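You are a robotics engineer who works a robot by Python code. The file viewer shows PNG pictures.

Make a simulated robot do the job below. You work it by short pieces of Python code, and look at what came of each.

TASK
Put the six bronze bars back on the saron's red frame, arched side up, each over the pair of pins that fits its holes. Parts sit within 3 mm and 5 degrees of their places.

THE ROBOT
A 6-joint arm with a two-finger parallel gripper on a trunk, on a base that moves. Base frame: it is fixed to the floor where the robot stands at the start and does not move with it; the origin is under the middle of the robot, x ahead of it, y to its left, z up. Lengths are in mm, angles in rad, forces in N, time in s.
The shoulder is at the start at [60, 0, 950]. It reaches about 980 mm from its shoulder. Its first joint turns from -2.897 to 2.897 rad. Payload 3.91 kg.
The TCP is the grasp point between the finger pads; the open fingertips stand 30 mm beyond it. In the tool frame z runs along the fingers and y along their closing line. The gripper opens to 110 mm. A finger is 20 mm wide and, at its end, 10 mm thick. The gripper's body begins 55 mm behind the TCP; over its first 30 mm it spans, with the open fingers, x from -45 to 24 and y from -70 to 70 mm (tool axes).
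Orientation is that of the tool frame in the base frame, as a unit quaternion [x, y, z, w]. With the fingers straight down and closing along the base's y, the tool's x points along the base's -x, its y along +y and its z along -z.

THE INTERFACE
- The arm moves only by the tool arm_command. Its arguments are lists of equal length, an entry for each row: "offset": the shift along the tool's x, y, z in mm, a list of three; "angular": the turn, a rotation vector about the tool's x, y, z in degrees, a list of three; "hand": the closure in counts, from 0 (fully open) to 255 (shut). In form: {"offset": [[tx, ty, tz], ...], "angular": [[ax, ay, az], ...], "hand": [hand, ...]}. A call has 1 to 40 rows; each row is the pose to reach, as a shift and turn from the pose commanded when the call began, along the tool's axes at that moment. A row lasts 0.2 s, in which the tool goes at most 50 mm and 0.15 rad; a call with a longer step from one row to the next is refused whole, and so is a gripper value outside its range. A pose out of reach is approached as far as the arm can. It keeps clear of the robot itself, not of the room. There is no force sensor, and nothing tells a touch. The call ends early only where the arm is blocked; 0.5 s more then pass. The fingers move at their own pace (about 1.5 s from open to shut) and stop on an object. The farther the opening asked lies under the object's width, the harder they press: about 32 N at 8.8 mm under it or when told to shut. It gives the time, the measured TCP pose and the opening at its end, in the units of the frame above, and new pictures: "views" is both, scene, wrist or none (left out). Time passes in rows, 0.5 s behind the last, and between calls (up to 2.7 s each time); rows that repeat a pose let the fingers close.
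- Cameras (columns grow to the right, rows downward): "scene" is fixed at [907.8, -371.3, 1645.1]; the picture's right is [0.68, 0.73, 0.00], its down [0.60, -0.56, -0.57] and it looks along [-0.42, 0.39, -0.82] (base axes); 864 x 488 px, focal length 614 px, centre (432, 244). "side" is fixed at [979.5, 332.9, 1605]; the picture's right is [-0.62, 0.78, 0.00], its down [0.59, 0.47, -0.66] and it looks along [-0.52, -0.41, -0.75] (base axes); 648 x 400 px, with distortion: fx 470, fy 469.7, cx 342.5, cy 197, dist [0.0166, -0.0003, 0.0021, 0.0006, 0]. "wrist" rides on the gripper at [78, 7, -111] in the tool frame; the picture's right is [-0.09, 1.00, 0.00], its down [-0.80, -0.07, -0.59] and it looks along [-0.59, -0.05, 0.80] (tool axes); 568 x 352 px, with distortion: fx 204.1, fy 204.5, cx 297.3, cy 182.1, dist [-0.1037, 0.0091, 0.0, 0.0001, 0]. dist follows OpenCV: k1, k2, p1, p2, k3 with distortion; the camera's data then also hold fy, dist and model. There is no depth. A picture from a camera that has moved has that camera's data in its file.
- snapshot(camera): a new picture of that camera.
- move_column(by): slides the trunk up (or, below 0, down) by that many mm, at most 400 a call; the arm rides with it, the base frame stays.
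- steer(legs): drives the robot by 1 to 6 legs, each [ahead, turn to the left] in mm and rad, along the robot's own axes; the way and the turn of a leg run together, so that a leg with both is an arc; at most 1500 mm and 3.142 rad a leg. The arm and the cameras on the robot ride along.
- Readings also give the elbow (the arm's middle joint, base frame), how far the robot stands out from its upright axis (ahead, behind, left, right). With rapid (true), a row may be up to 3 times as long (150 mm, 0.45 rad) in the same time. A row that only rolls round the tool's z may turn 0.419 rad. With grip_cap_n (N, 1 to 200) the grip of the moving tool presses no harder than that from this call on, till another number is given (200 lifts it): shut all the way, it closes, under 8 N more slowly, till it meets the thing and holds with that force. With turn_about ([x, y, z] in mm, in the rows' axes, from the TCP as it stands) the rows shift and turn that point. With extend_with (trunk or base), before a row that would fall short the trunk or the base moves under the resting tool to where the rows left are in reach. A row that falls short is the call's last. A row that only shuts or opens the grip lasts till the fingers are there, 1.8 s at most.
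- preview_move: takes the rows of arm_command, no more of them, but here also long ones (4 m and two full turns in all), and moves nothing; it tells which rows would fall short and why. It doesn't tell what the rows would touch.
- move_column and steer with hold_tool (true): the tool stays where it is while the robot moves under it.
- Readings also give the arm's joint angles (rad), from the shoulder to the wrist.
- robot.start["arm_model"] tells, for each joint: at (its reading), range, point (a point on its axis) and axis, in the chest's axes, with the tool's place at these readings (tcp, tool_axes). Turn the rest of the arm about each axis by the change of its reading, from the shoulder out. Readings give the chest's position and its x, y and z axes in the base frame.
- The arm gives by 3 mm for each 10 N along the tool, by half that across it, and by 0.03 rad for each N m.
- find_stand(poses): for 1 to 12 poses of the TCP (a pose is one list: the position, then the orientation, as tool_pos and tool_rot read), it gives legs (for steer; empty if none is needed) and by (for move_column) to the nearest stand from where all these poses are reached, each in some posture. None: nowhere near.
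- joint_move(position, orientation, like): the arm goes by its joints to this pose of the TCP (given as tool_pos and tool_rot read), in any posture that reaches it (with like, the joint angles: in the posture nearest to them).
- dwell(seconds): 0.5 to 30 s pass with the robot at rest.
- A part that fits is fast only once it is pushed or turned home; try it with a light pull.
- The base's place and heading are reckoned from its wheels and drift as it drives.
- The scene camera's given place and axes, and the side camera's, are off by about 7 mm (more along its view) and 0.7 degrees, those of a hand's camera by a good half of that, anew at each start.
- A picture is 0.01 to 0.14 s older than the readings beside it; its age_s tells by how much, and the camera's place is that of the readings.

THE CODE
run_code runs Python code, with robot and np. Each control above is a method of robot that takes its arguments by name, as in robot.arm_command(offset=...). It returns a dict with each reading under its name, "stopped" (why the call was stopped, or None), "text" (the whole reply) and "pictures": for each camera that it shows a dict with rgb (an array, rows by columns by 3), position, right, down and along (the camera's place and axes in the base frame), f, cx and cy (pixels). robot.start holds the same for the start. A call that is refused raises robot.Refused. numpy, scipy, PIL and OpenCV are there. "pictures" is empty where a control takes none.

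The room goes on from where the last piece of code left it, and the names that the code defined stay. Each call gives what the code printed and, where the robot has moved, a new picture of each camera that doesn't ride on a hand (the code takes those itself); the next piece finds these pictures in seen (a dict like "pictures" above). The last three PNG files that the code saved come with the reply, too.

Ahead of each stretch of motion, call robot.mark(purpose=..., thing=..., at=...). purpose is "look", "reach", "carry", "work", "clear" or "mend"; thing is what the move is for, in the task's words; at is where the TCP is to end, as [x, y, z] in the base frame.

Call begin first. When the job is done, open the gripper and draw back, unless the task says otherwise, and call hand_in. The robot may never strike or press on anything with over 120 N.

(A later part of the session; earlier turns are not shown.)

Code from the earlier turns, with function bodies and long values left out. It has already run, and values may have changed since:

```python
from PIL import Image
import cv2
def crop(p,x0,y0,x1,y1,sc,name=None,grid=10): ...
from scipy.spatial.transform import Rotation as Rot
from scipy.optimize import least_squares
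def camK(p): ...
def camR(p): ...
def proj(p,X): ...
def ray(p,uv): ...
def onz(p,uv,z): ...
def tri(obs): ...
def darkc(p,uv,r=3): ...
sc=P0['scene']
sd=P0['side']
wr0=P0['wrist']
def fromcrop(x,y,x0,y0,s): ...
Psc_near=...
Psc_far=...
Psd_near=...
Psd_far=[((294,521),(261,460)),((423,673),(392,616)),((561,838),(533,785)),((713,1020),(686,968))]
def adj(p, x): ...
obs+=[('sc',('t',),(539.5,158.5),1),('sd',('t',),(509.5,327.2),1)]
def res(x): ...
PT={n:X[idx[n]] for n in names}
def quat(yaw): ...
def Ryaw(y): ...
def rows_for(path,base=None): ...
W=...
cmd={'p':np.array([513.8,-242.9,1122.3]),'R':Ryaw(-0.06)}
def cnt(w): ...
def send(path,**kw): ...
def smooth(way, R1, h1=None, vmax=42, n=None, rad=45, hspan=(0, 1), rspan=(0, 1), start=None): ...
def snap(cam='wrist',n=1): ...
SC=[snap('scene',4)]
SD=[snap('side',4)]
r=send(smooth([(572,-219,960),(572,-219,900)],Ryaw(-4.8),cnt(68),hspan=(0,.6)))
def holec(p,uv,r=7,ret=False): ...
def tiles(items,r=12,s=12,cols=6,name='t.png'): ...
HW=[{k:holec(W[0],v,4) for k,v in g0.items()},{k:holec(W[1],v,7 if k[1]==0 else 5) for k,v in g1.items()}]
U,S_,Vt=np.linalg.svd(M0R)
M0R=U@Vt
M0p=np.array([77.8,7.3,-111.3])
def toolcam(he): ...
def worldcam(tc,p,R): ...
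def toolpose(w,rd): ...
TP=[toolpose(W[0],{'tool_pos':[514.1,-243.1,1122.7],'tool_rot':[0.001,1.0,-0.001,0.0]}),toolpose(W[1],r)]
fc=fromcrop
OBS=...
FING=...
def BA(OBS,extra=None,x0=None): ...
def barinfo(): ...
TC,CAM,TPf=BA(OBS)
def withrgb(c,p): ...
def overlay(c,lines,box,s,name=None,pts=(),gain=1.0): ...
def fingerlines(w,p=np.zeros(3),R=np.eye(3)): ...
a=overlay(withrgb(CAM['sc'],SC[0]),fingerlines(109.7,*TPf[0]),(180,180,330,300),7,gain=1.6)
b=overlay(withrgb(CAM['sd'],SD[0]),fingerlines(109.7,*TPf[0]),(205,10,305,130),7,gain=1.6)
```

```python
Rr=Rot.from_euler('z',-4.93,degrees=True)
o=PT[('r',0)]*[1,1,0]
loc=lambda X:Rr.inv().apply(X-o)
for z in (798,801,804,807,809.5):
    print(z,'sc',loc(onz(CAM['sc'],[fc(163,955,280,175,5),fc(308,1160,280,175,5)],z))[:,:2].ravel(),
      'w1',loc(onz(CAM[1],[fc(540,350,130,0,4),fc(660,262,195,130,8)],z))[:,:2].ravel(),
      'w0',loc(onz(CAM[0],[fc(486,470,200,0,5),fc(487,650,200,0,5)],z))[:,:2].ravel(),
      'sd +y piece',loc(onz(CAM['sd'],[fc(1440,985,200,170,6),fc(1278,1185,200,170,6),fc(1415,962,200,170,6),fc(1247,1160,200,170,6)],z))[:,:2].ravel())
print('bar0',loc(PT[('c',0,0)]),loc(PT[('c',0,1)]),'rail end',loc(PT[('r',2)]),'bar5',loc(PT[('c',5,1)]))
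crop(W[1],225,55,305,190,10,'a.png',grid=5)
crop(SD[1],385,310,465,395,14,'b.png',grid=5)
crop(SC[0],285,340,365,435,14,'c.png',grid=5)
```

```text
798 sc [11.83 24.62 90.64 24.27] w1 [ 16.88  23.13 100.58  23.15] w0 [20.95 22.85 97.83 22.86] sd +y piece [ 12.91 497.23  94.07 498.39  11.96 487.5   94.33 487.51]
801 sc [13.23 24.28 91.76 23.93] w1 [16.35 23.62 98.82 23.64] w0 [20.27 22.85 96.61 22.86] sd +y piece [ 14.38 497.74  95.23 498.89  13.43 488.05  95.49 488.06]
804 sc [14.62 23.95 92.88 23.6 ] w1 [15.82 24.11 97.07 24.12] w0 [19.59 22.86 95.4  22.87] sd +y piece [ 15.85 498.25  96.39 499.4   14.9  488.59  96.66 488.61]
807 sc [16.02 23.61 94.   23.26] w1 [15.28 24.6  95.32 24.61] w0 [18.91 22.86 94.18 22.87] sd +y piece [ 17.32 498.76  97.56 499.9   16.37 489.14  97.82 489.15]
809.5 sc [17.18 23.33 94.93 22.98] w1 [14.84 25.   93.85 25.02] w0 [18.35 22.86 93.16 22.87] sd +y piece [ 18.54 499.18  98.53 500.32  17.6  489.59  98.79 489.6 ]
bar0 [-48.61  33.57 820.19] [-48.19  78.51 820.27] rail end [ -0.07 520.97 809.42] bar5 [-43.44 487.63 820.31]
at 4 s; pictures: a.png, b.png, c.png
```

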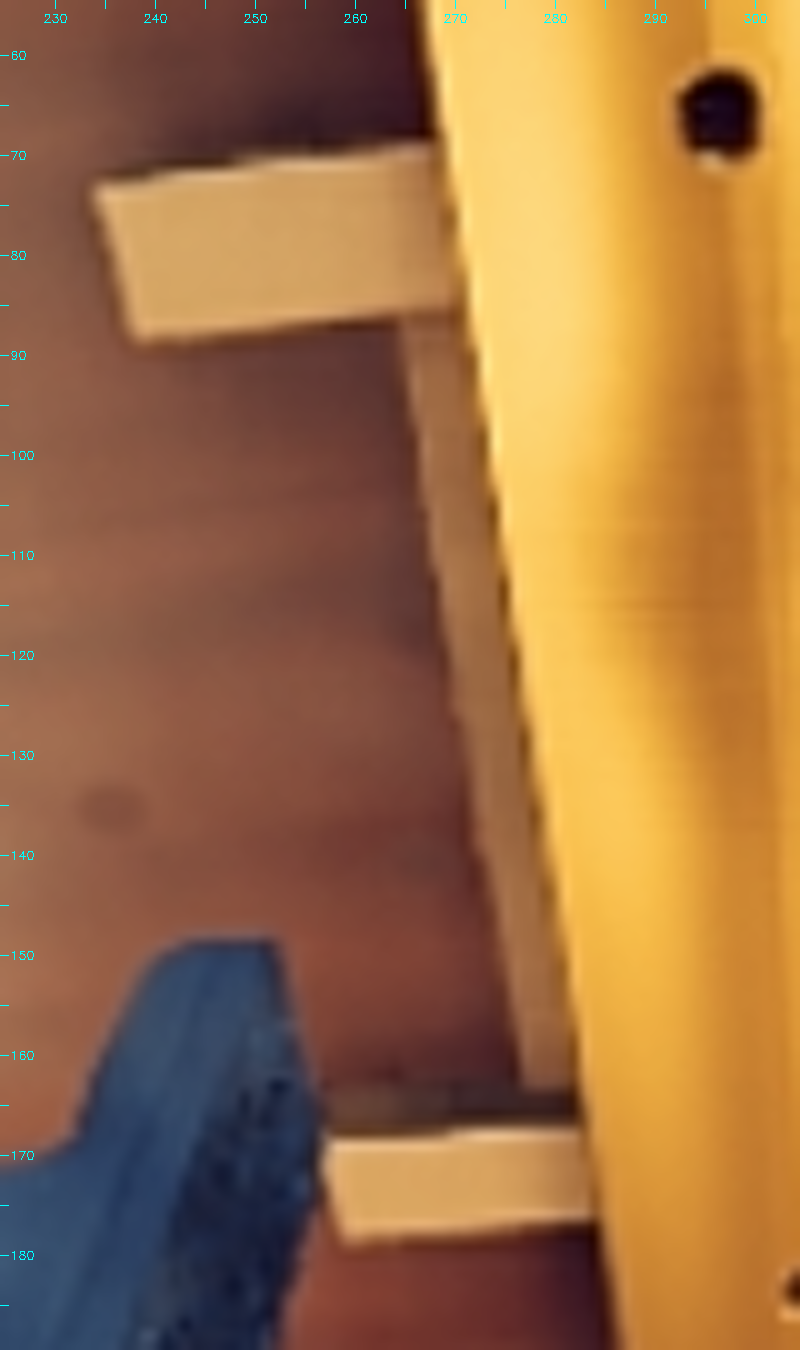

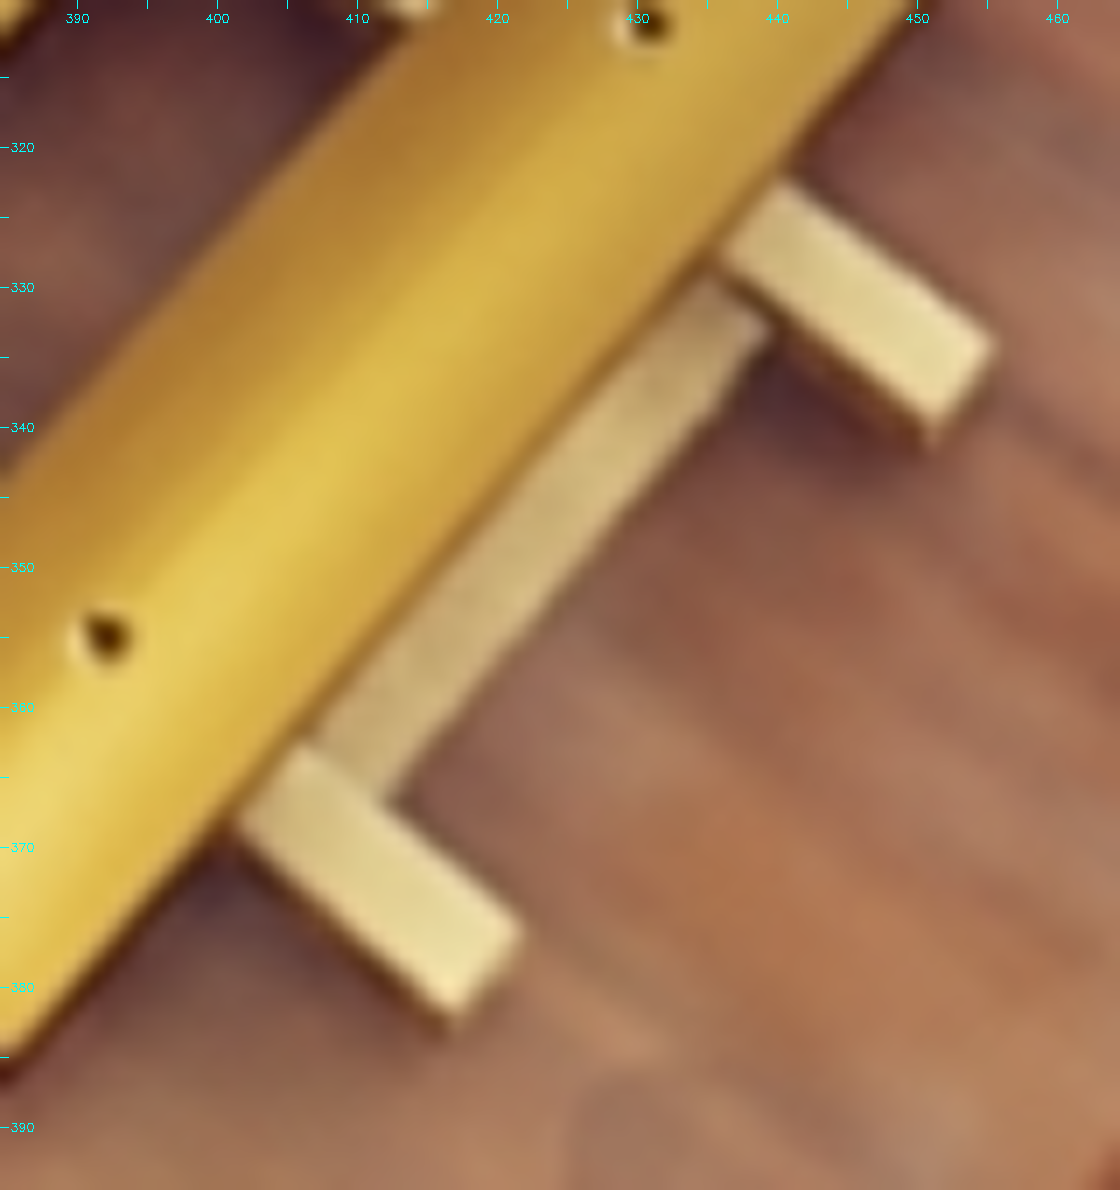

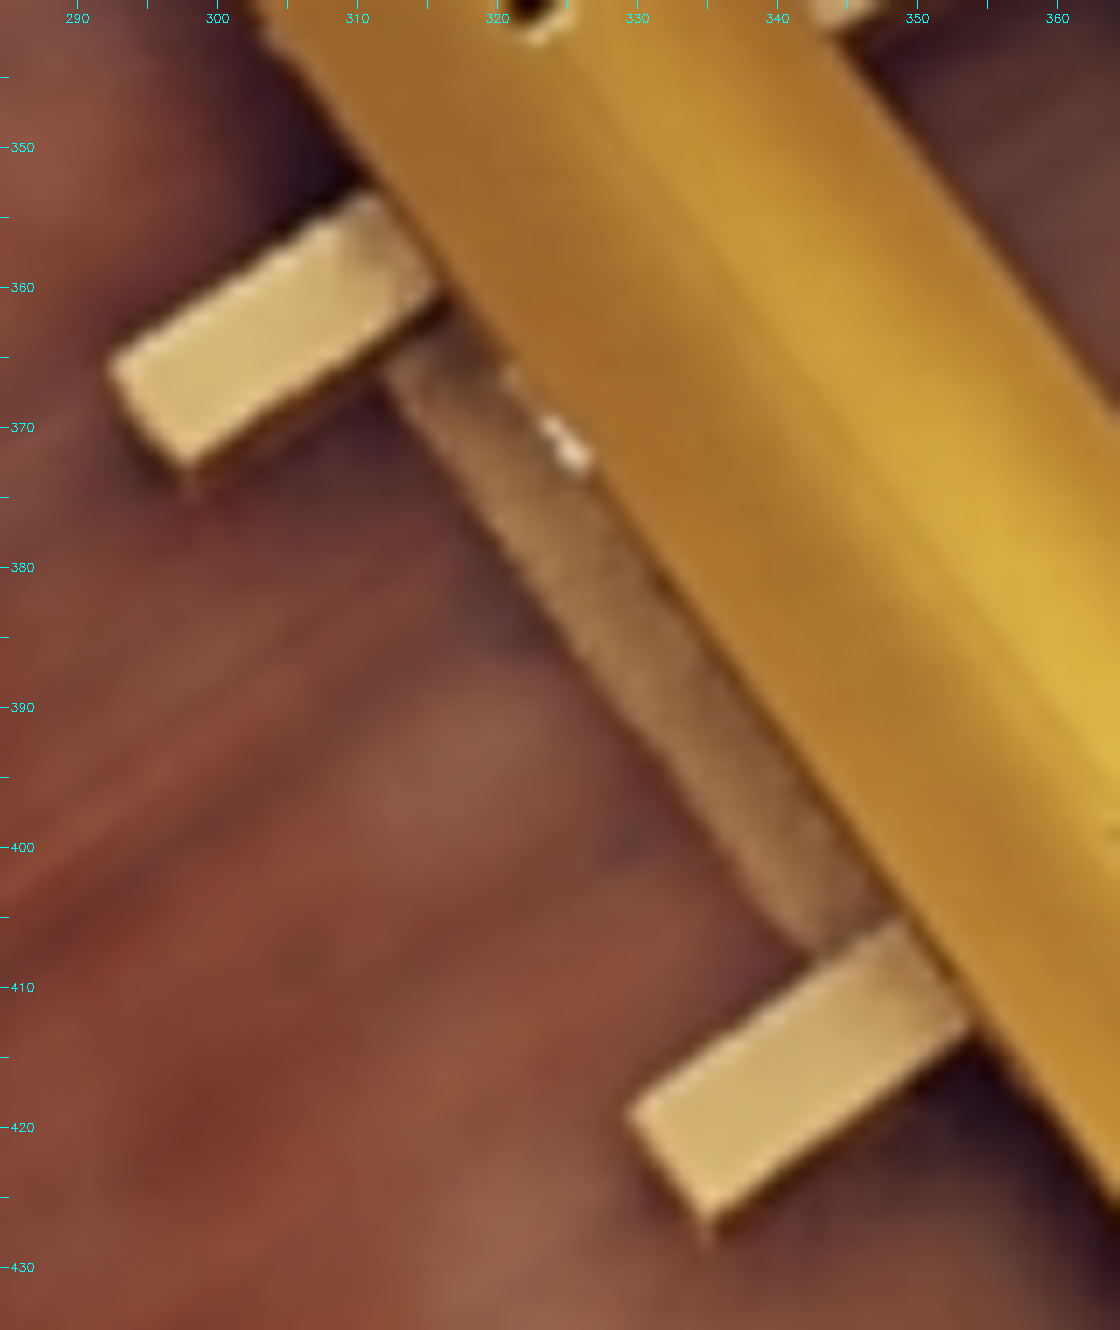

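```python
print('fit-cmd',TPf[1][0]-cmd['p'],np.degrees((Rot.from_matrix(TPf[1][1])*cmd['R'].inv()).as_rotvec()))
robot.mark(purpose='reach',thing='bronze bar',at=[574,-217.5,837])
path=smooth([(574,-217.5,870),(574,-217.5,837.3)],Ryaw(-4.9),n=4,rad=15)
r=send(path)
W.append(snap('wrist',3));TP.append(toolpose(W[-1],r))
r=send([(cmd['p'],cmd['R'],255)])
Wg=snap('wrist',3);rg=r
crop(W[-1],130,0,568,240,4,'a.png');crop(Wg,130,0,568,240,4,'b.png')
```

```text
fit-cmd [-0.16 -1.24 -0.32] [ 0.06  0.22 -0.14]
t 4.9 stopped None cmd [ 574.  -217.5  837.3] meas [574.6, -217.8, 835.5] d [ 0.6 -0.3 -1.8] drot [ 0.01  0.23 -0.03] w 68.6 chest [171.9, -0.3, 950.8]
t 6.5 stopped None cmd [ 574.  -217.5  837.3] meas [574.6, -217.6, 835.6] d [ 0.6 -0.1 -1.7] drot [ 0.01  0.23 -0.03] w 45.7 chest [171.9, -0.2, 950.7]
at 7 s; pictures: scene, side, a.png, b.png
```

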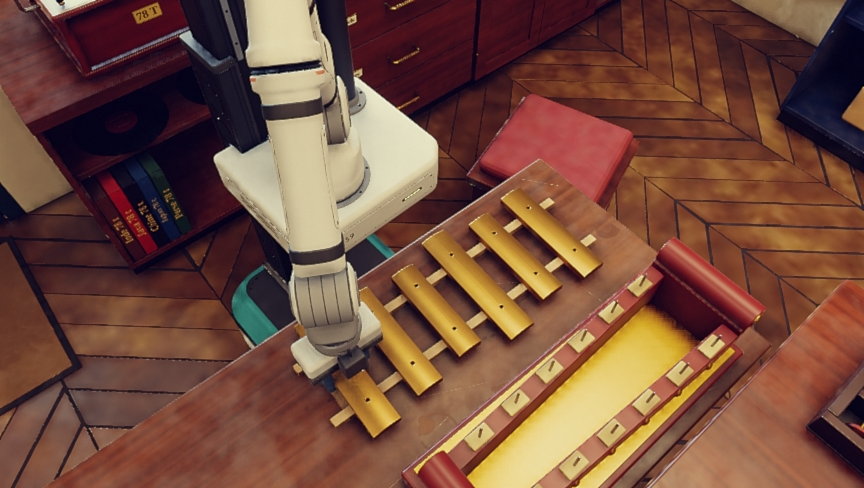

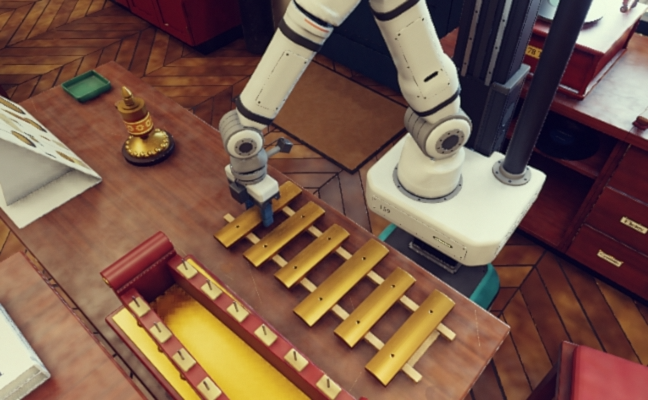

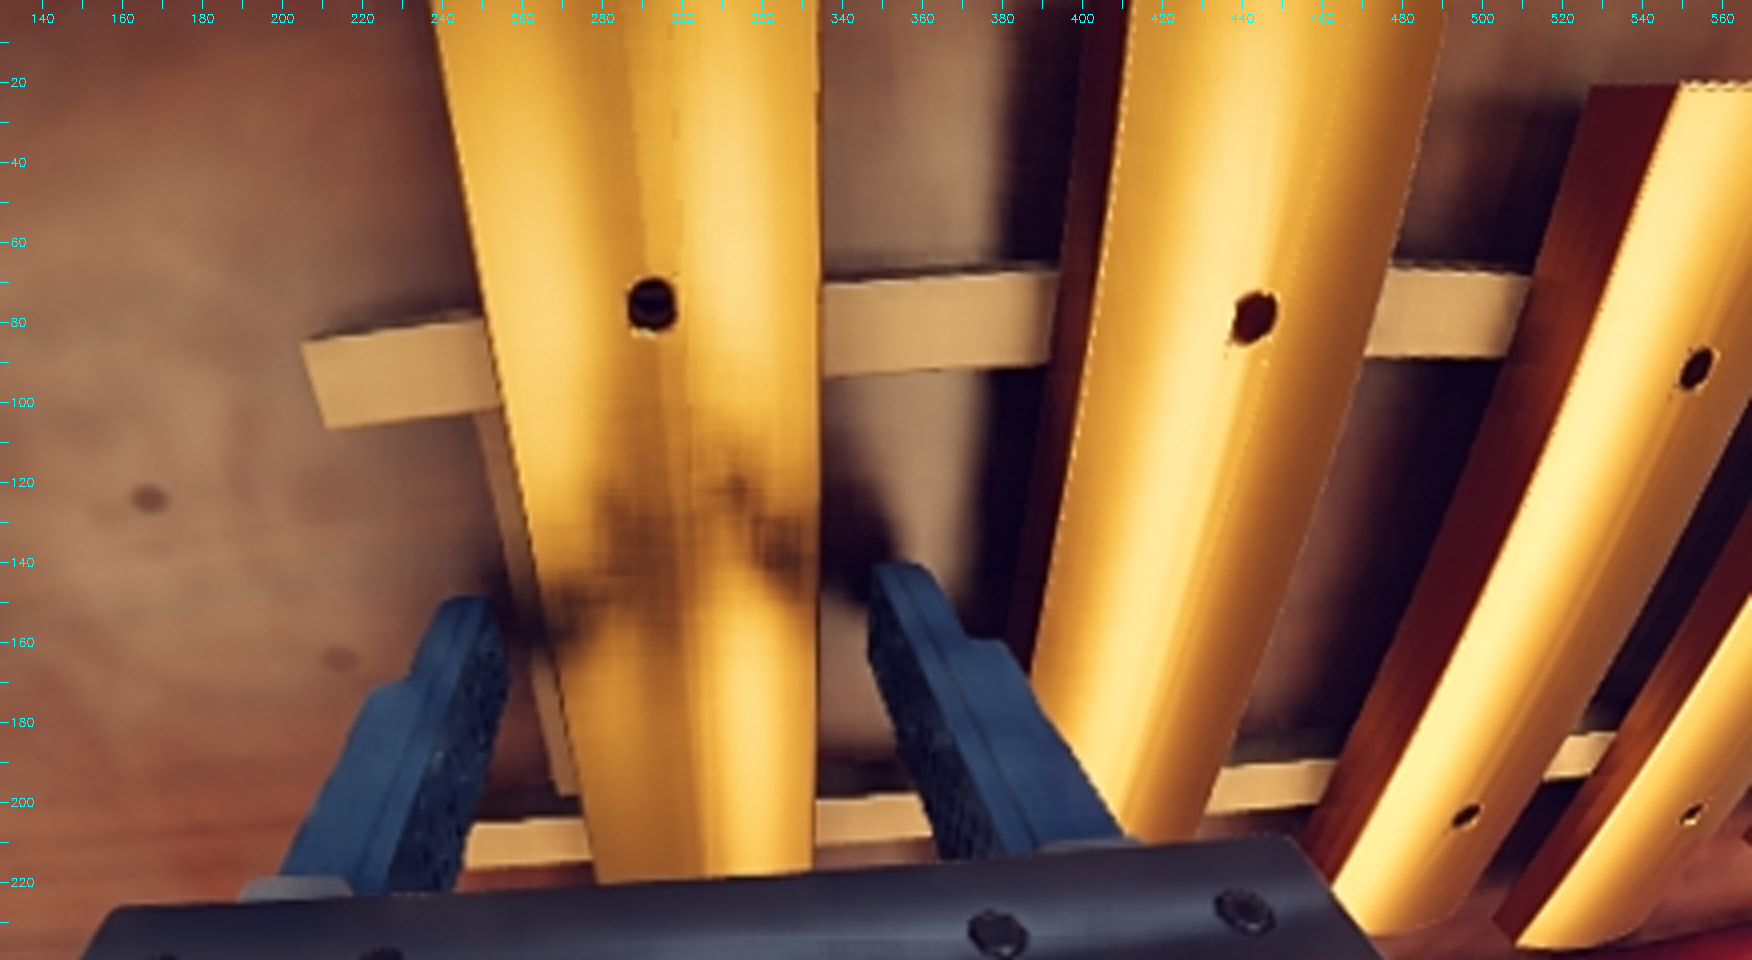

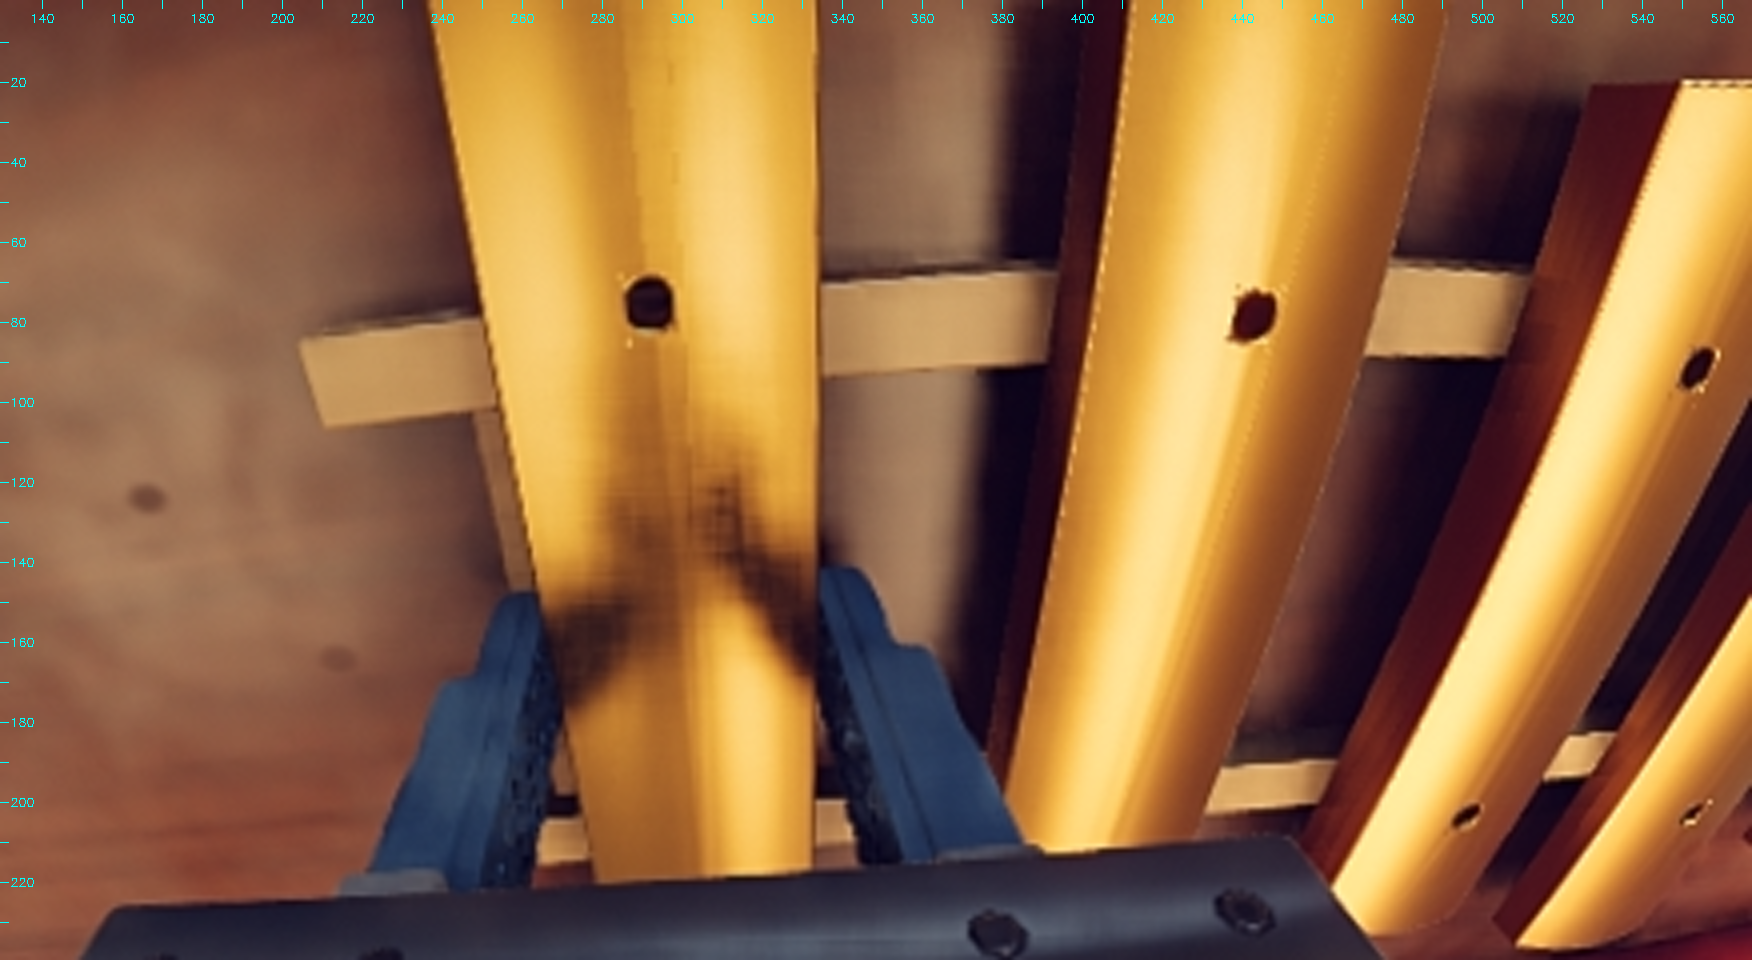

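```python
robot.mark(purpose='carry',thing='bronze bar',at=[848,87,1000])
path=smooth([(574,-217.5,960),(660,-120,1005),(848,87,1000)],Ryaw(-3.1),rad=70,rspan=(.2,.9))
for p,R,h in path: print(p,end=' ')
r=send(path)
W.append(snap('wrist',3));TP.append(toolpose(W[-1],r));SC.append(snap('scene',2));SD.append(snap('side',2))
crop(W[-1],60,0,568,240,3.6,'a.png')
```

```text
[ 574.   -217.5   845.45] [ 574.   -217.5   865.59] [ 574.17 -217.3   897.71] [ 580.3  -210.35  936.43] [ 597.15 -191.25  967.06] [ 621.02 -164.19  984.52] [ 646.81 -135.13  995.07] [ 673.32 -105.52 1001.5 ] [ 700.25  -75.69 1003.8 ] [ 727.32  -45.87 1003.21] [ 754.4   -16.06 1002.49] [ 781.47   13.75 1001.77] [ 808.35   43.35 1001.05] [ 829.63   66.77 1000.49] [ 842.84   81.32 1000.14] [ 848.   87. 1000.] t 11.0 stopped None cmd [ 848.   87. 1000.] meas [847.2, 87.5, 999.8] d [-0.8  0.5 -0.2] drot [-0.11  0.23 -0.11] w 45.7 chest [172.2, -0.2, 949.3]
at 11 s; pictures: scene, side, a.png
```

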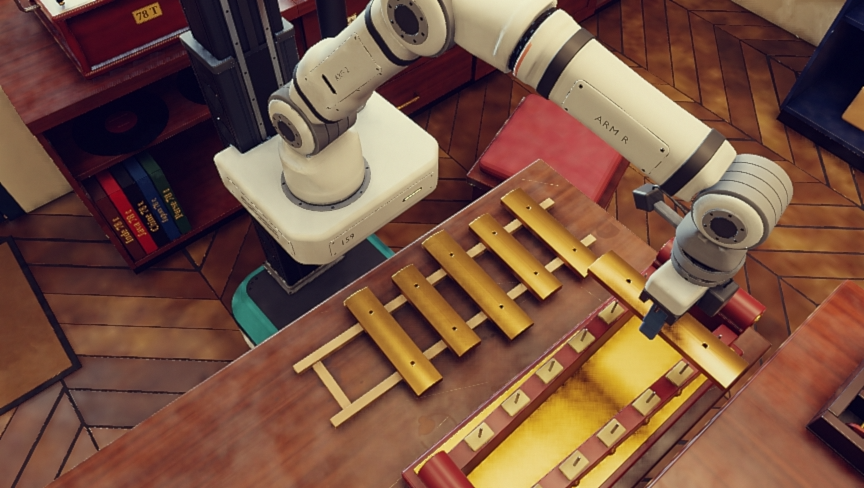

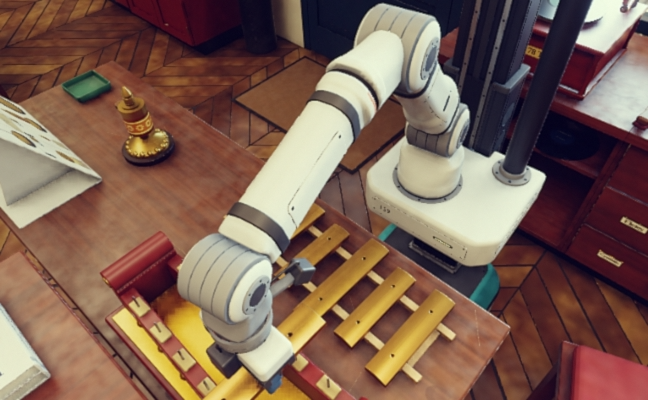

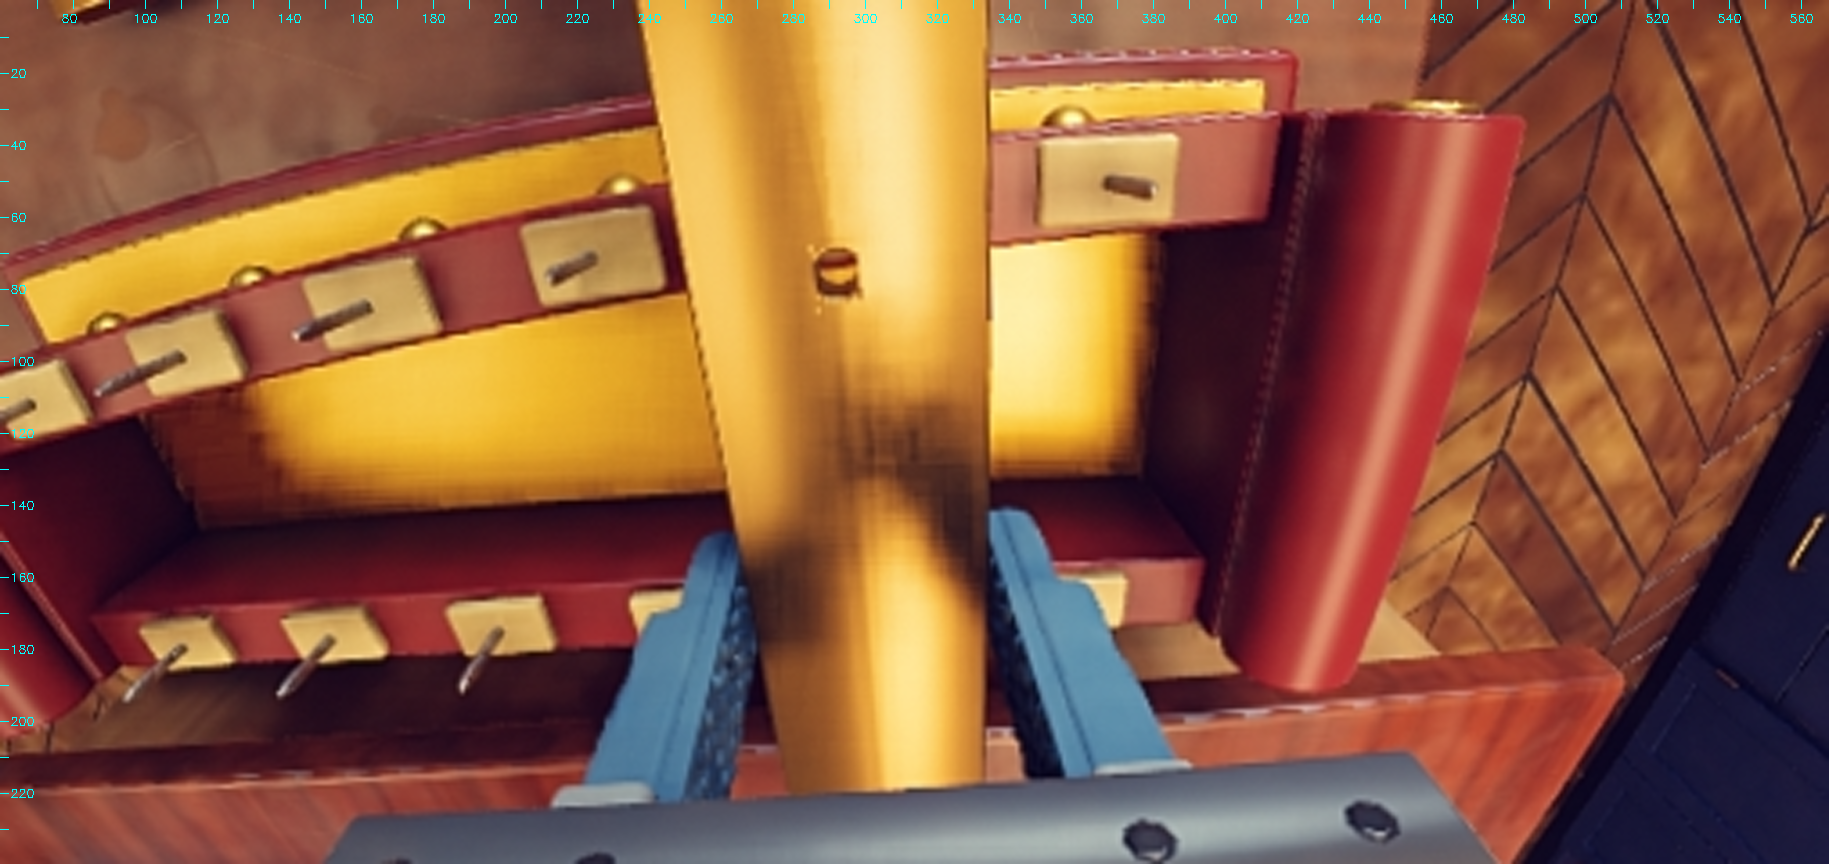

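```python
crop(W[3],40,45,260,130,8,'a.png',grid=5)
crop(W[3],80,145,260,205,10,'b.png',grid=5)
crop(W[3],270,20,490,200,7,'c.png',grid=5)
```

```text
at 11 s; pictures: a.png, b.png, c.png
```

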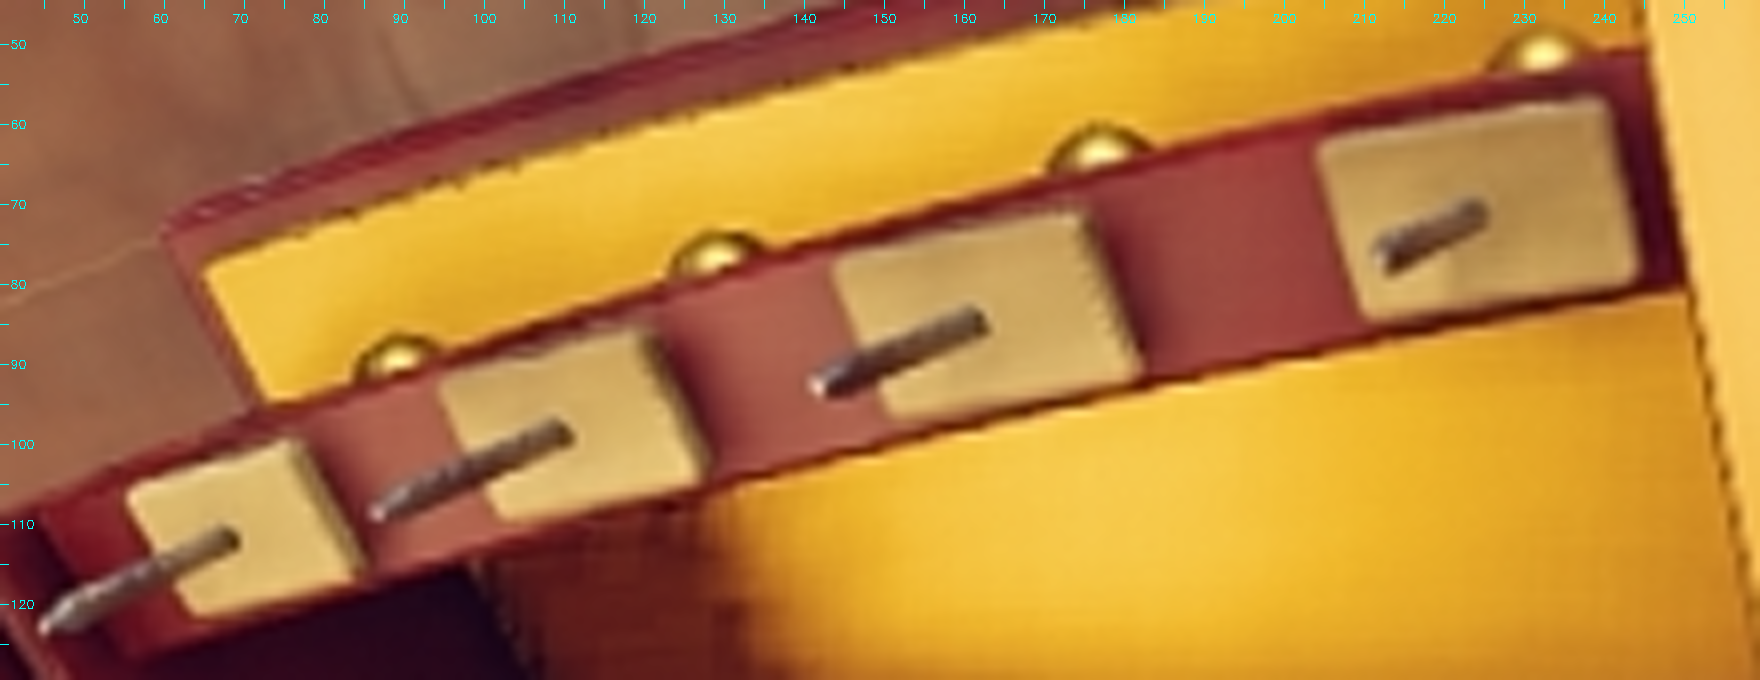

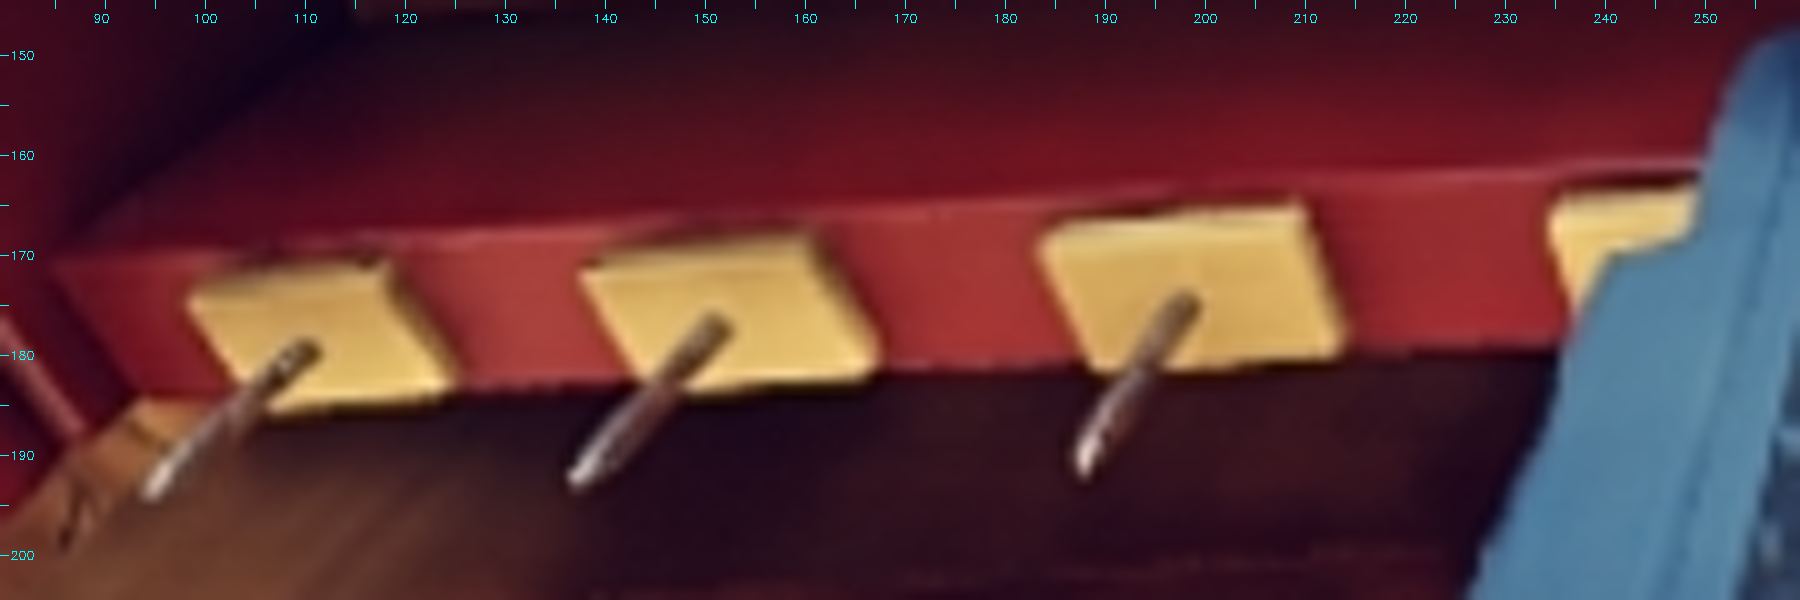

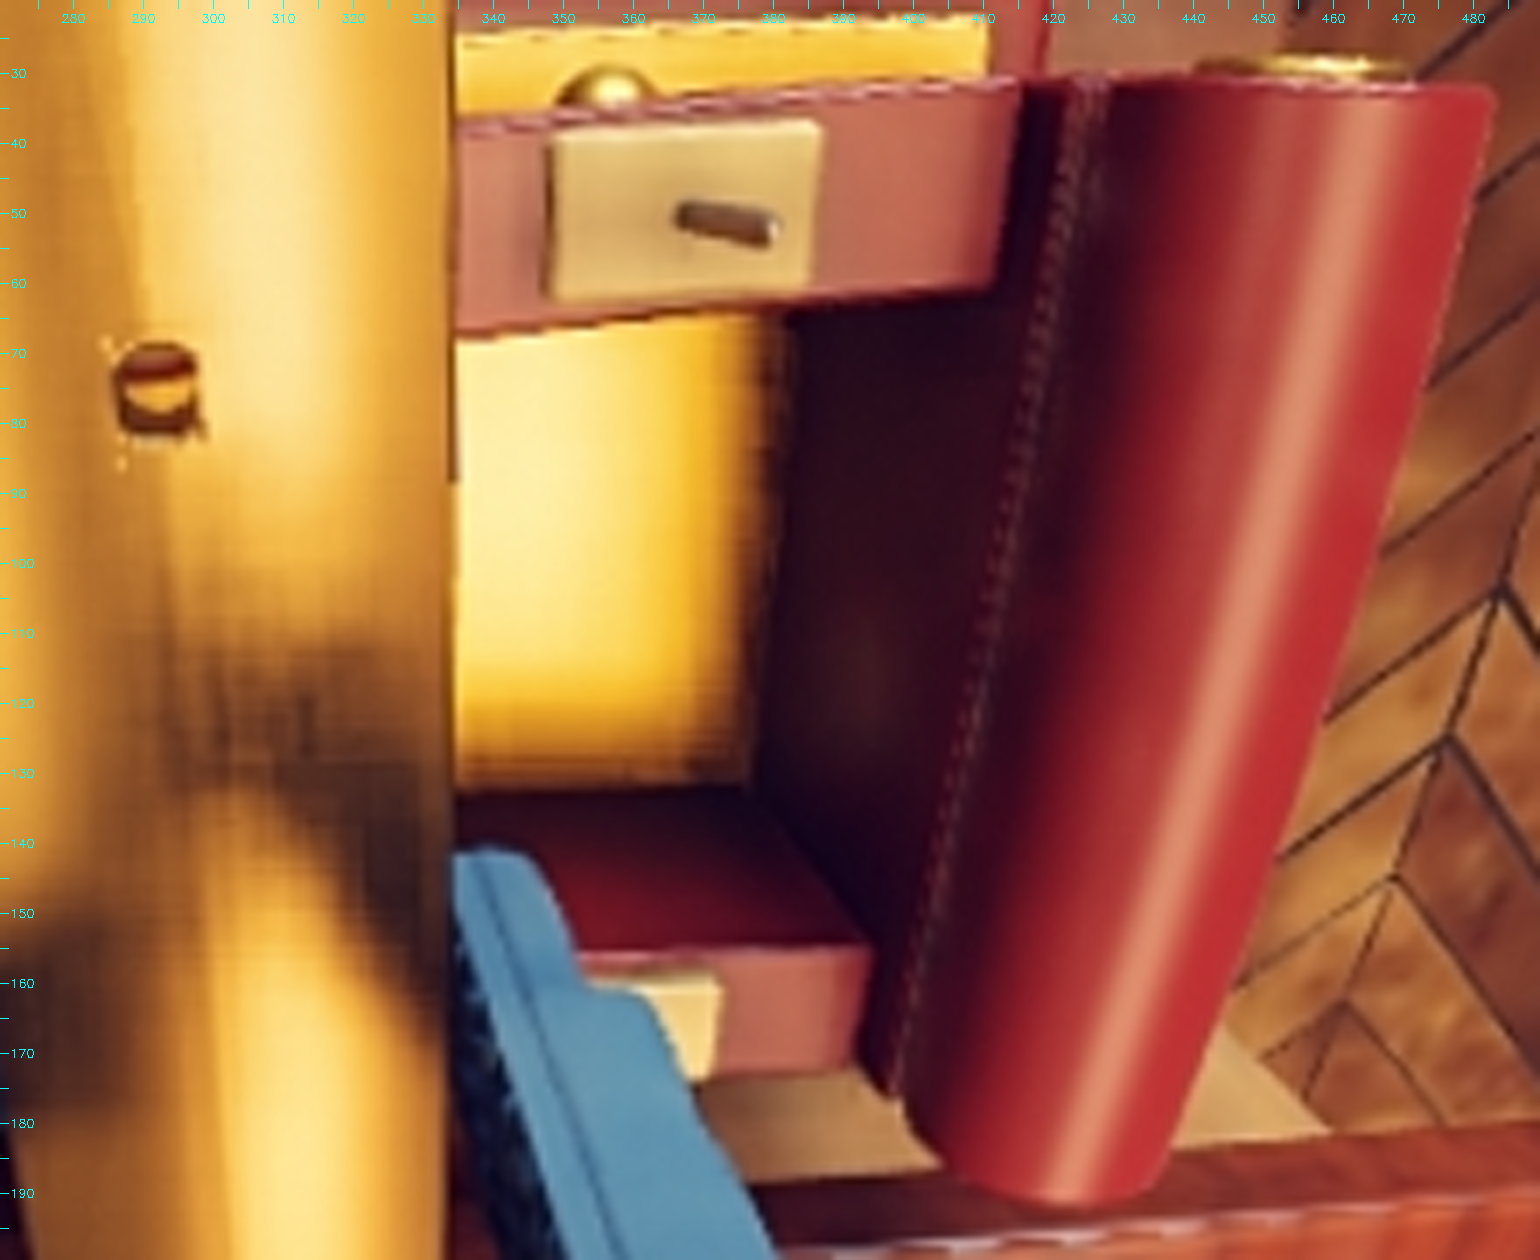

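```python
from scipy.ndimage import map_coordinates
OBS=[o for o in OBS if o[1][0] not in('pn','pf')]
g2={(0,0):(292.5,75.5),(1,0):(443,78.5),(2,0):(553.5,91.5),(2,1):(495.5,203.5),(3,1):(552.5,203)}
for k,v in g2.items(): OBS.append((2,('h',)+k,holec(W[2],v,9 if k[1]==0 else 6),.35))
OBS+=[(2,('r',0),fc(300,343,130,0,4),.6),(2,('r',1),fc(326,430,130,0,4),.6),(2,('c',2,0),fc(1682,84,130,0,4),.8),(2,('c',2,3),fc(1332,921,130,0,4),1.5)]
PIN=[] # cam, slot, side(0 near,1 far), base uv, tip uv
for i in range(6):
    PIN.append(('sc',i,0,*[fc(*q,440,230,5) for q in Psc_near[i]]));PIN.append(('sd',i,0,*[fc(*q,90,220,6) for q in Psd_near[i]]))
for i in range(1,6): PIN.append(('sc',i,1,*[fc(*q,440,230,5) for q in Psc_far[i+1]]))
for i in range(4): PIN.append(('sd',i,1,*[fc(*q,90,220,6) for q in Psd_far[i]]))
for i,(b,t) in enumerate([((228,538),(45,628)),((560,433),(376,516)),((974,321),(817,386)),((1473,214),(1380,258))]): PIN.append((3,i,0,fc(*b,40,45,8),fc(*t,40,45,8)))
PIN.append((3,5,0,fc(690,215,270,20,7),fc(772,231,270,20,7)))
for i,(b,t) in enumerate([((306,350),(150,494)),((718,328),(577,483)),((1186,304),(1084,470))]): PIN.append((3,i,1,fc(*b,80,145,10),fc(*t,80,145,10)))
# frame: x,y,yaw(deg),pitch,s0,ds,zpad,ztip,pad a,pad b
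FR=np.array([840.,-10,-3.1,64,93.5,5.5,903.7,935,11,16])
def fpts(F,i,side,dx=0,dy=0,z=None):
    i=np.asarray(i,float);side=np.asarray(side,float)
    lx=(2*side-1)*(F[4]+F[5]*i)/2+dx;ly=(i-2.5)*F[3]+dy;a=np.radians(F[2])
    return np.stack(np.broadcast_arrays(F[0]+lx*np.cos(a)-ly*np.sin(a),F[1]+lx*np.sin(a)+ly*np.cos(a),F[6] if z is None else z),-1)
def padedges(c,rgb,F,pads,R=2.5):
    # measured edge points: slot, side, ex, ey, uv, normal
    im=rgb.astype(float);out=[];H,Wd=im.shape[:2]
    for i,s in pads:
        for ax in(0,1):
            for sg in(-1,1):
                for t in np.linspace(-.7,.7,6):
                    e=(sg,t) if ax==0 else (t,sg);e2=(sg,t+.05) if ax==0 else (t+.05,sg)
                    u=proj(c,[fpts(F,i,s,q[0]*F[8],q[1]*F[9]) for q in(e,e2,(0,0))])
                    tg=u[1]-u[0];n=np.array([tg[1],-tg[0]])/np.linalg.norm(tg)
                    if n@(u[0]-u[2])<0:n=-n
                    if not(6<u[0,0]<Wd-6 and 6<u[0,1]<H-6):continue
                    d=np.arange(-R-1.5,R+1.51,.25);P=u[0]+d[:,None]*n
                    pr=np.stack([map_coordinates(im[...,k],[P[:,1],P[:,0]],order=1) for k in range(3)],1)
                    g=pr[:,1];gr=g[:-6]-g[6:];k=gr.argmax();dm=d[3:-3]
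                    if k<2 or k>len(gr)-3 or gr[k]<35:continue
                    ci,co=pr[max(k-3,0)],pr[min(k+9,len(g)-1)]
                    if not(ci[1]>.68*ci[0] and ci[0]>ci[2]*1.2 and ci[2]>.3*ci[0] and ci[1]>120 and co[1]<.72*ci[1] and co[2]<co[0]+25):continue
                    lo,hi=max(k-6,0),min(k+7,len(gr));ww=np.clip(gr[lo:hi]-.5*gr[k],0,None)
                    out.append((i,s,e[0],e[1],*(u[0]+(ww@dm[lo:hi]/ww.sum())*n),*n))
    return np.array(out)
STATE={'x':None}
def BA2(EDG,verbose=True):
    global FR
    names=sorted({o[1] for o in OBS},key=str); idx={n:i for i,n in enumerate(names)};nw=len(TP)
    groups={}
    for o in OBS: groups.setdefault(o[0],[]).append(o)
    G={k:(np.array([idx[o[1]] for o in oo]),np.array([o[2] for o in oo]),np.array([o[3] for o in oo])[:,None]) for k,oo in groups.items()}
    PG={}
    for k in {p[0] for p in PIN}:
        pp=[p for p in PIN if p[0]==k];b=np.array([p[3] for p in pp]);t=np.array([p[4] for p in pp]);d=t-b;d/=np.linalg.norm(d,axis=1,keepdims=True)
        PG[k]=(np.array([p[1] for p in pp]),np.array([p[2] for p in pp]),b,t,d,d[:,::-1]*[1,-1])
    n0=18+6*nw
    def unpack(x):
        tc=toolcam(x[12:18]);c={'sc':adj(sc,x[0:6]),'sd':adj(sd,x[6:12])};tp=[]
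        for i in range(nw):
            d=x[18+6*i:24+6*i];p=TP[i][0]+d[:3];R=Rot.from_rotvec(d[3:]).as_matrix()@TP[i][1];tp.append((p,R));c[i]=worldcam(tc,p,R)
        return tc,c,tp,x[n0:n0+10],x[n0+10:n0+20],x[n0+20:].reshape(-1,3)
    fuv=np.array([f[0] for f in FING]);fX=np.array([f[1] for f in FING],float)
    def res(x,parts=False):
        tc,c,tp,F,E,X=unpack(x);r={}
        for k,(ii,uv,sg) in G.items(): r['pt',k]=((proj(c[k],X[ii])-uv)/sg).ravel()
        ci=lambda k:0 if k=='sc' else 1 if k=='sd' else 2
        for k,(i,s,b,t,d,n) in PG.items():
            eb=proj(c[k],fpts(F,i,s))-b;et=proj(c[k],fpts(F,i,s,z=F[7]+(E[6+ci(k)] if ci(k)<2 else 0)))-t
            r['pinperp',k]=np.r_[(eb*n).sum(1),(et*n).sum(1)]/.35;r['pinalong',k]=np.r_[(eb*d).sum(1),(et*d).sum(1)]/.9
        for k,e in EDG.items():
            r['edge',k]=(((proj(c[k],fpts(F,e[:,0],e[:,1],e[:,2]*F[8],e[:,3]*F[9]))-e[:,4:6])*e[:,6:8]).sum(1)+E[ci(k)])/.7
        f=fX+np.sign(fX)*E[3:6];r['fing',0]=((proj(tc,f)-fuv)/.8).ravel()
        s=np.array([5,5,8,.008,.008,.008]); r['prior',0]=np.r_[x[0:6]/s,x[6:12]/s,x[12:18]/np.array([2.5,2.5,4,.005,.005,.005]),E/[.5,.5,.5,1,1,1,2,2,1,1]]
        r['pose',0]=(x[18:n0].reshape(-1,6)/[.45,.45,.45,.0015,.0015,.0015]).ravel()
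        z=X[[idx[n] for n in names if n[0]=='r'],2];q=[(z-z.mean())/.2]
        for i in range(6):
            q.append([(X[idx[('h',i,0)],2]-X[idx[('h',i,1)],2])/.2])
            z=X[[idx[('c',i,j)] for j in range(4)],2]; q.append((z-z.mean())/.5)
        r['level',0]=np.concatenate(q)
        return r if parts else np.concatenate(list(r.values()))
    X0=np.array([PT[n] for n in names]);x0=np.r_[np.zeros(n0),FR,np.zeros(10),X0.ravel()]
    if STATE['x'] is not None: x0[:18]=STATE['x'][:18]
    sol=least_squares(res,x0,x_scale=np.r_[np.tile([1,1,1,.001,.001,.001],3+nw),np.ones(20+X0.size)],loss='soft_l1',f_scale=2,max_nfev=25)
    x=sol.x;STATE['x']=x;tc,c,tp,F,E,X=unpack(x);FR=F.copy();PT.update({n:X[idx[n]] for n in names})
    if verbose:
        sd_=np.sqrt(np.diag(np.linalg.inv(sol.jac.T@sol.jac)))
        for k in range(3+nw): print(k,x[6*k:6*k+3],np.degrees(x[6*k+3:6*k+6]),'+-',sd_[6*k:6*k+3],np.degrees(sd_[6*k+3:6*k+6]))
        print({k:(len(v),float(np.sqrt((v**2).mean()).round(2))) for k,v in res(x,True).items()})
        print('F',F,'+-',sd_[n0:n0+10],'\nE',E,'\ncam in tool',tc['position'])
    return tc,c,tp
TC,CAM,TPf=BA2({},False);print(FR)
allp=[(i,s) for i in range(6) for s in(0,1)]
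PADS={'sc':(SC[0],allp),'sd':(SD[0],allp),3:(W[3],[(0,0),(1,0),(2,0),(3,0),(5,0),(0,1),(1,1),(2,1)])}
for it in range(2):
    EDG={k:padedges(CAM[k],p['rgb'],FR,pp) for k,(p,pp) in PADS.items()}
    TC,CAM,TPf=BA2(EDG,it==1)
barinfo()
def framelines(F):
    L=[]
    for i,s in allp:
        L.append([fpts(F,i,s,a*F[8],b*F[9]) for a,b in[(-1,-1),(1,-1),(1,1),(-1,1),(-1,-1)]]);L.append([fpts(F,i,s),fpts(F,i,s,z=F[7])])
    return L
overlay(withrgb(CAM[3],W[3]),framelines(FR),(40,20,410,205),5,'a.png')
overlay(withrgb(CAM['sc'],SC[0]),framelines(FR),(455,265,735,488),6,'b.png')
```

```text
[840.32  -8.02  -2.88  63.92  93.69   5.56 906.43 937.33  76.06  16.62]
0 [ 6.29  1.84 -9.31] [-0.09  0.    0.71] +- [2.3  2.6  1.65] [0.14 0.14 0.08]
1 [ 2.88 -3.67 13.3 ] [-0.21  0.13 -0.31] +- [1.88 2.72 1.82] [0.14 0.11 0.12]
2 [-3.99 -1.29  5.12] [ 0.13 -0.23  0.1 ] +- [0.35 0.69 2.09] [0.1  0.09 0.09]
3 [-0.15 -0.11 -0.19] [-0.06  0.04 -0.03] +- [0.4  0.38 0.42] [0.07 0.08 0.06]
4 [ 0.19  0.39 -0.26] [ 0.   -0.01 -0.  ] +- [0.32 0.32 0.37] [0.07 0.08 0.06]
5 [-0.44 -0.22  0.75] [ 0.04 -0.    0.02] +- [0.35 0.32 0.43] [0.08 0.08 0.06]
6 [ 0.38 -0.03 -0.15] [ 0.01 -0.05  0.05] +- [0.48 0.43 0.43] [0.08 0.09 0.07]
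{('pt', 'sc'): (90, 0.45), ('pt', 'sd'): (90, 0.5), ('pt', 0): (68, 0.4), ('pt', 1): (38, 0.34), ('pt', 2): (18, 0.99), ('pinperp', 'sc'): (22, 0.95), ('pinalong', 'sc'): (22, 0.31), ('pinperp', 3): (16, 0.58), ('pinalong', 3): (16, 0.63), ('pinperp', 'sd'): (20, 0.97), ('pinalong', 'sd'): (20, 0.31), ('edge', 'sc'): (7, 0.39), ('edge', 'sd'): (7, 0.45), ('edge', 3): (5, 1.63), ('fing', 0): (16, 0.54), ('prior', 0): (28, 0.8), ('pose', 0): (24, 0.58), ('level', 0): (38, 0.17)}
F [840.28  -8.    -2.88  63.9   93.67   5.55 905.89 937.66  75.89  16.46] +- [1.13 0.51 0.1  0.16 0.28 0.09 2.01 2.03 0.79 0.62] 
E [-0.17  0.04 -0.16 -0.83  1.05 -0.3  -0.03 -1.05  0.    0.  ] 
cam in tool [  76.16    3.16 -106.41]
0 ctr [ 573.26 -217.32  822.79] [ 573.04 -217.57  827.37] w 44.9 45.3 L 210.5 210.9 sp 115.9 -4.6
1 ctr [ 579.8  -135.54  823.82] [ 579.74 -135.71  828.74] w 43.9 42.2 L 190.0 190.7 sp 104.9 -4.56
2 ctr [586.32 -53.84 825.97] [586.37 -53.88 830.42] w 41.5 39.8 L 169.6 170.2 sp 93.8 -4.61
3 ctr [592.45  27.85 821.45] [592.76  27.81 826.58] w 46.3 45.4 L 221.5 220.7 sp 121.2 -4.5
4 ctr [598.92 109.76 824.42] [599.36 109.41 829.72] w 42.0 41.9 L 181.2 180.4 sp 99.4 -4.67
5 ctr [605.78 191.06 823.  ] [605.94 191.09 828.18] w 43.9 43.4 L 201.9 200.4 sp 110.3 -4.62
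rail [ 512.21 -267.86  811.99] [667.01 241.82 812.  ] table [474.09 318.72 798.89]
at 11 s; pictures: a.png, b.png
```

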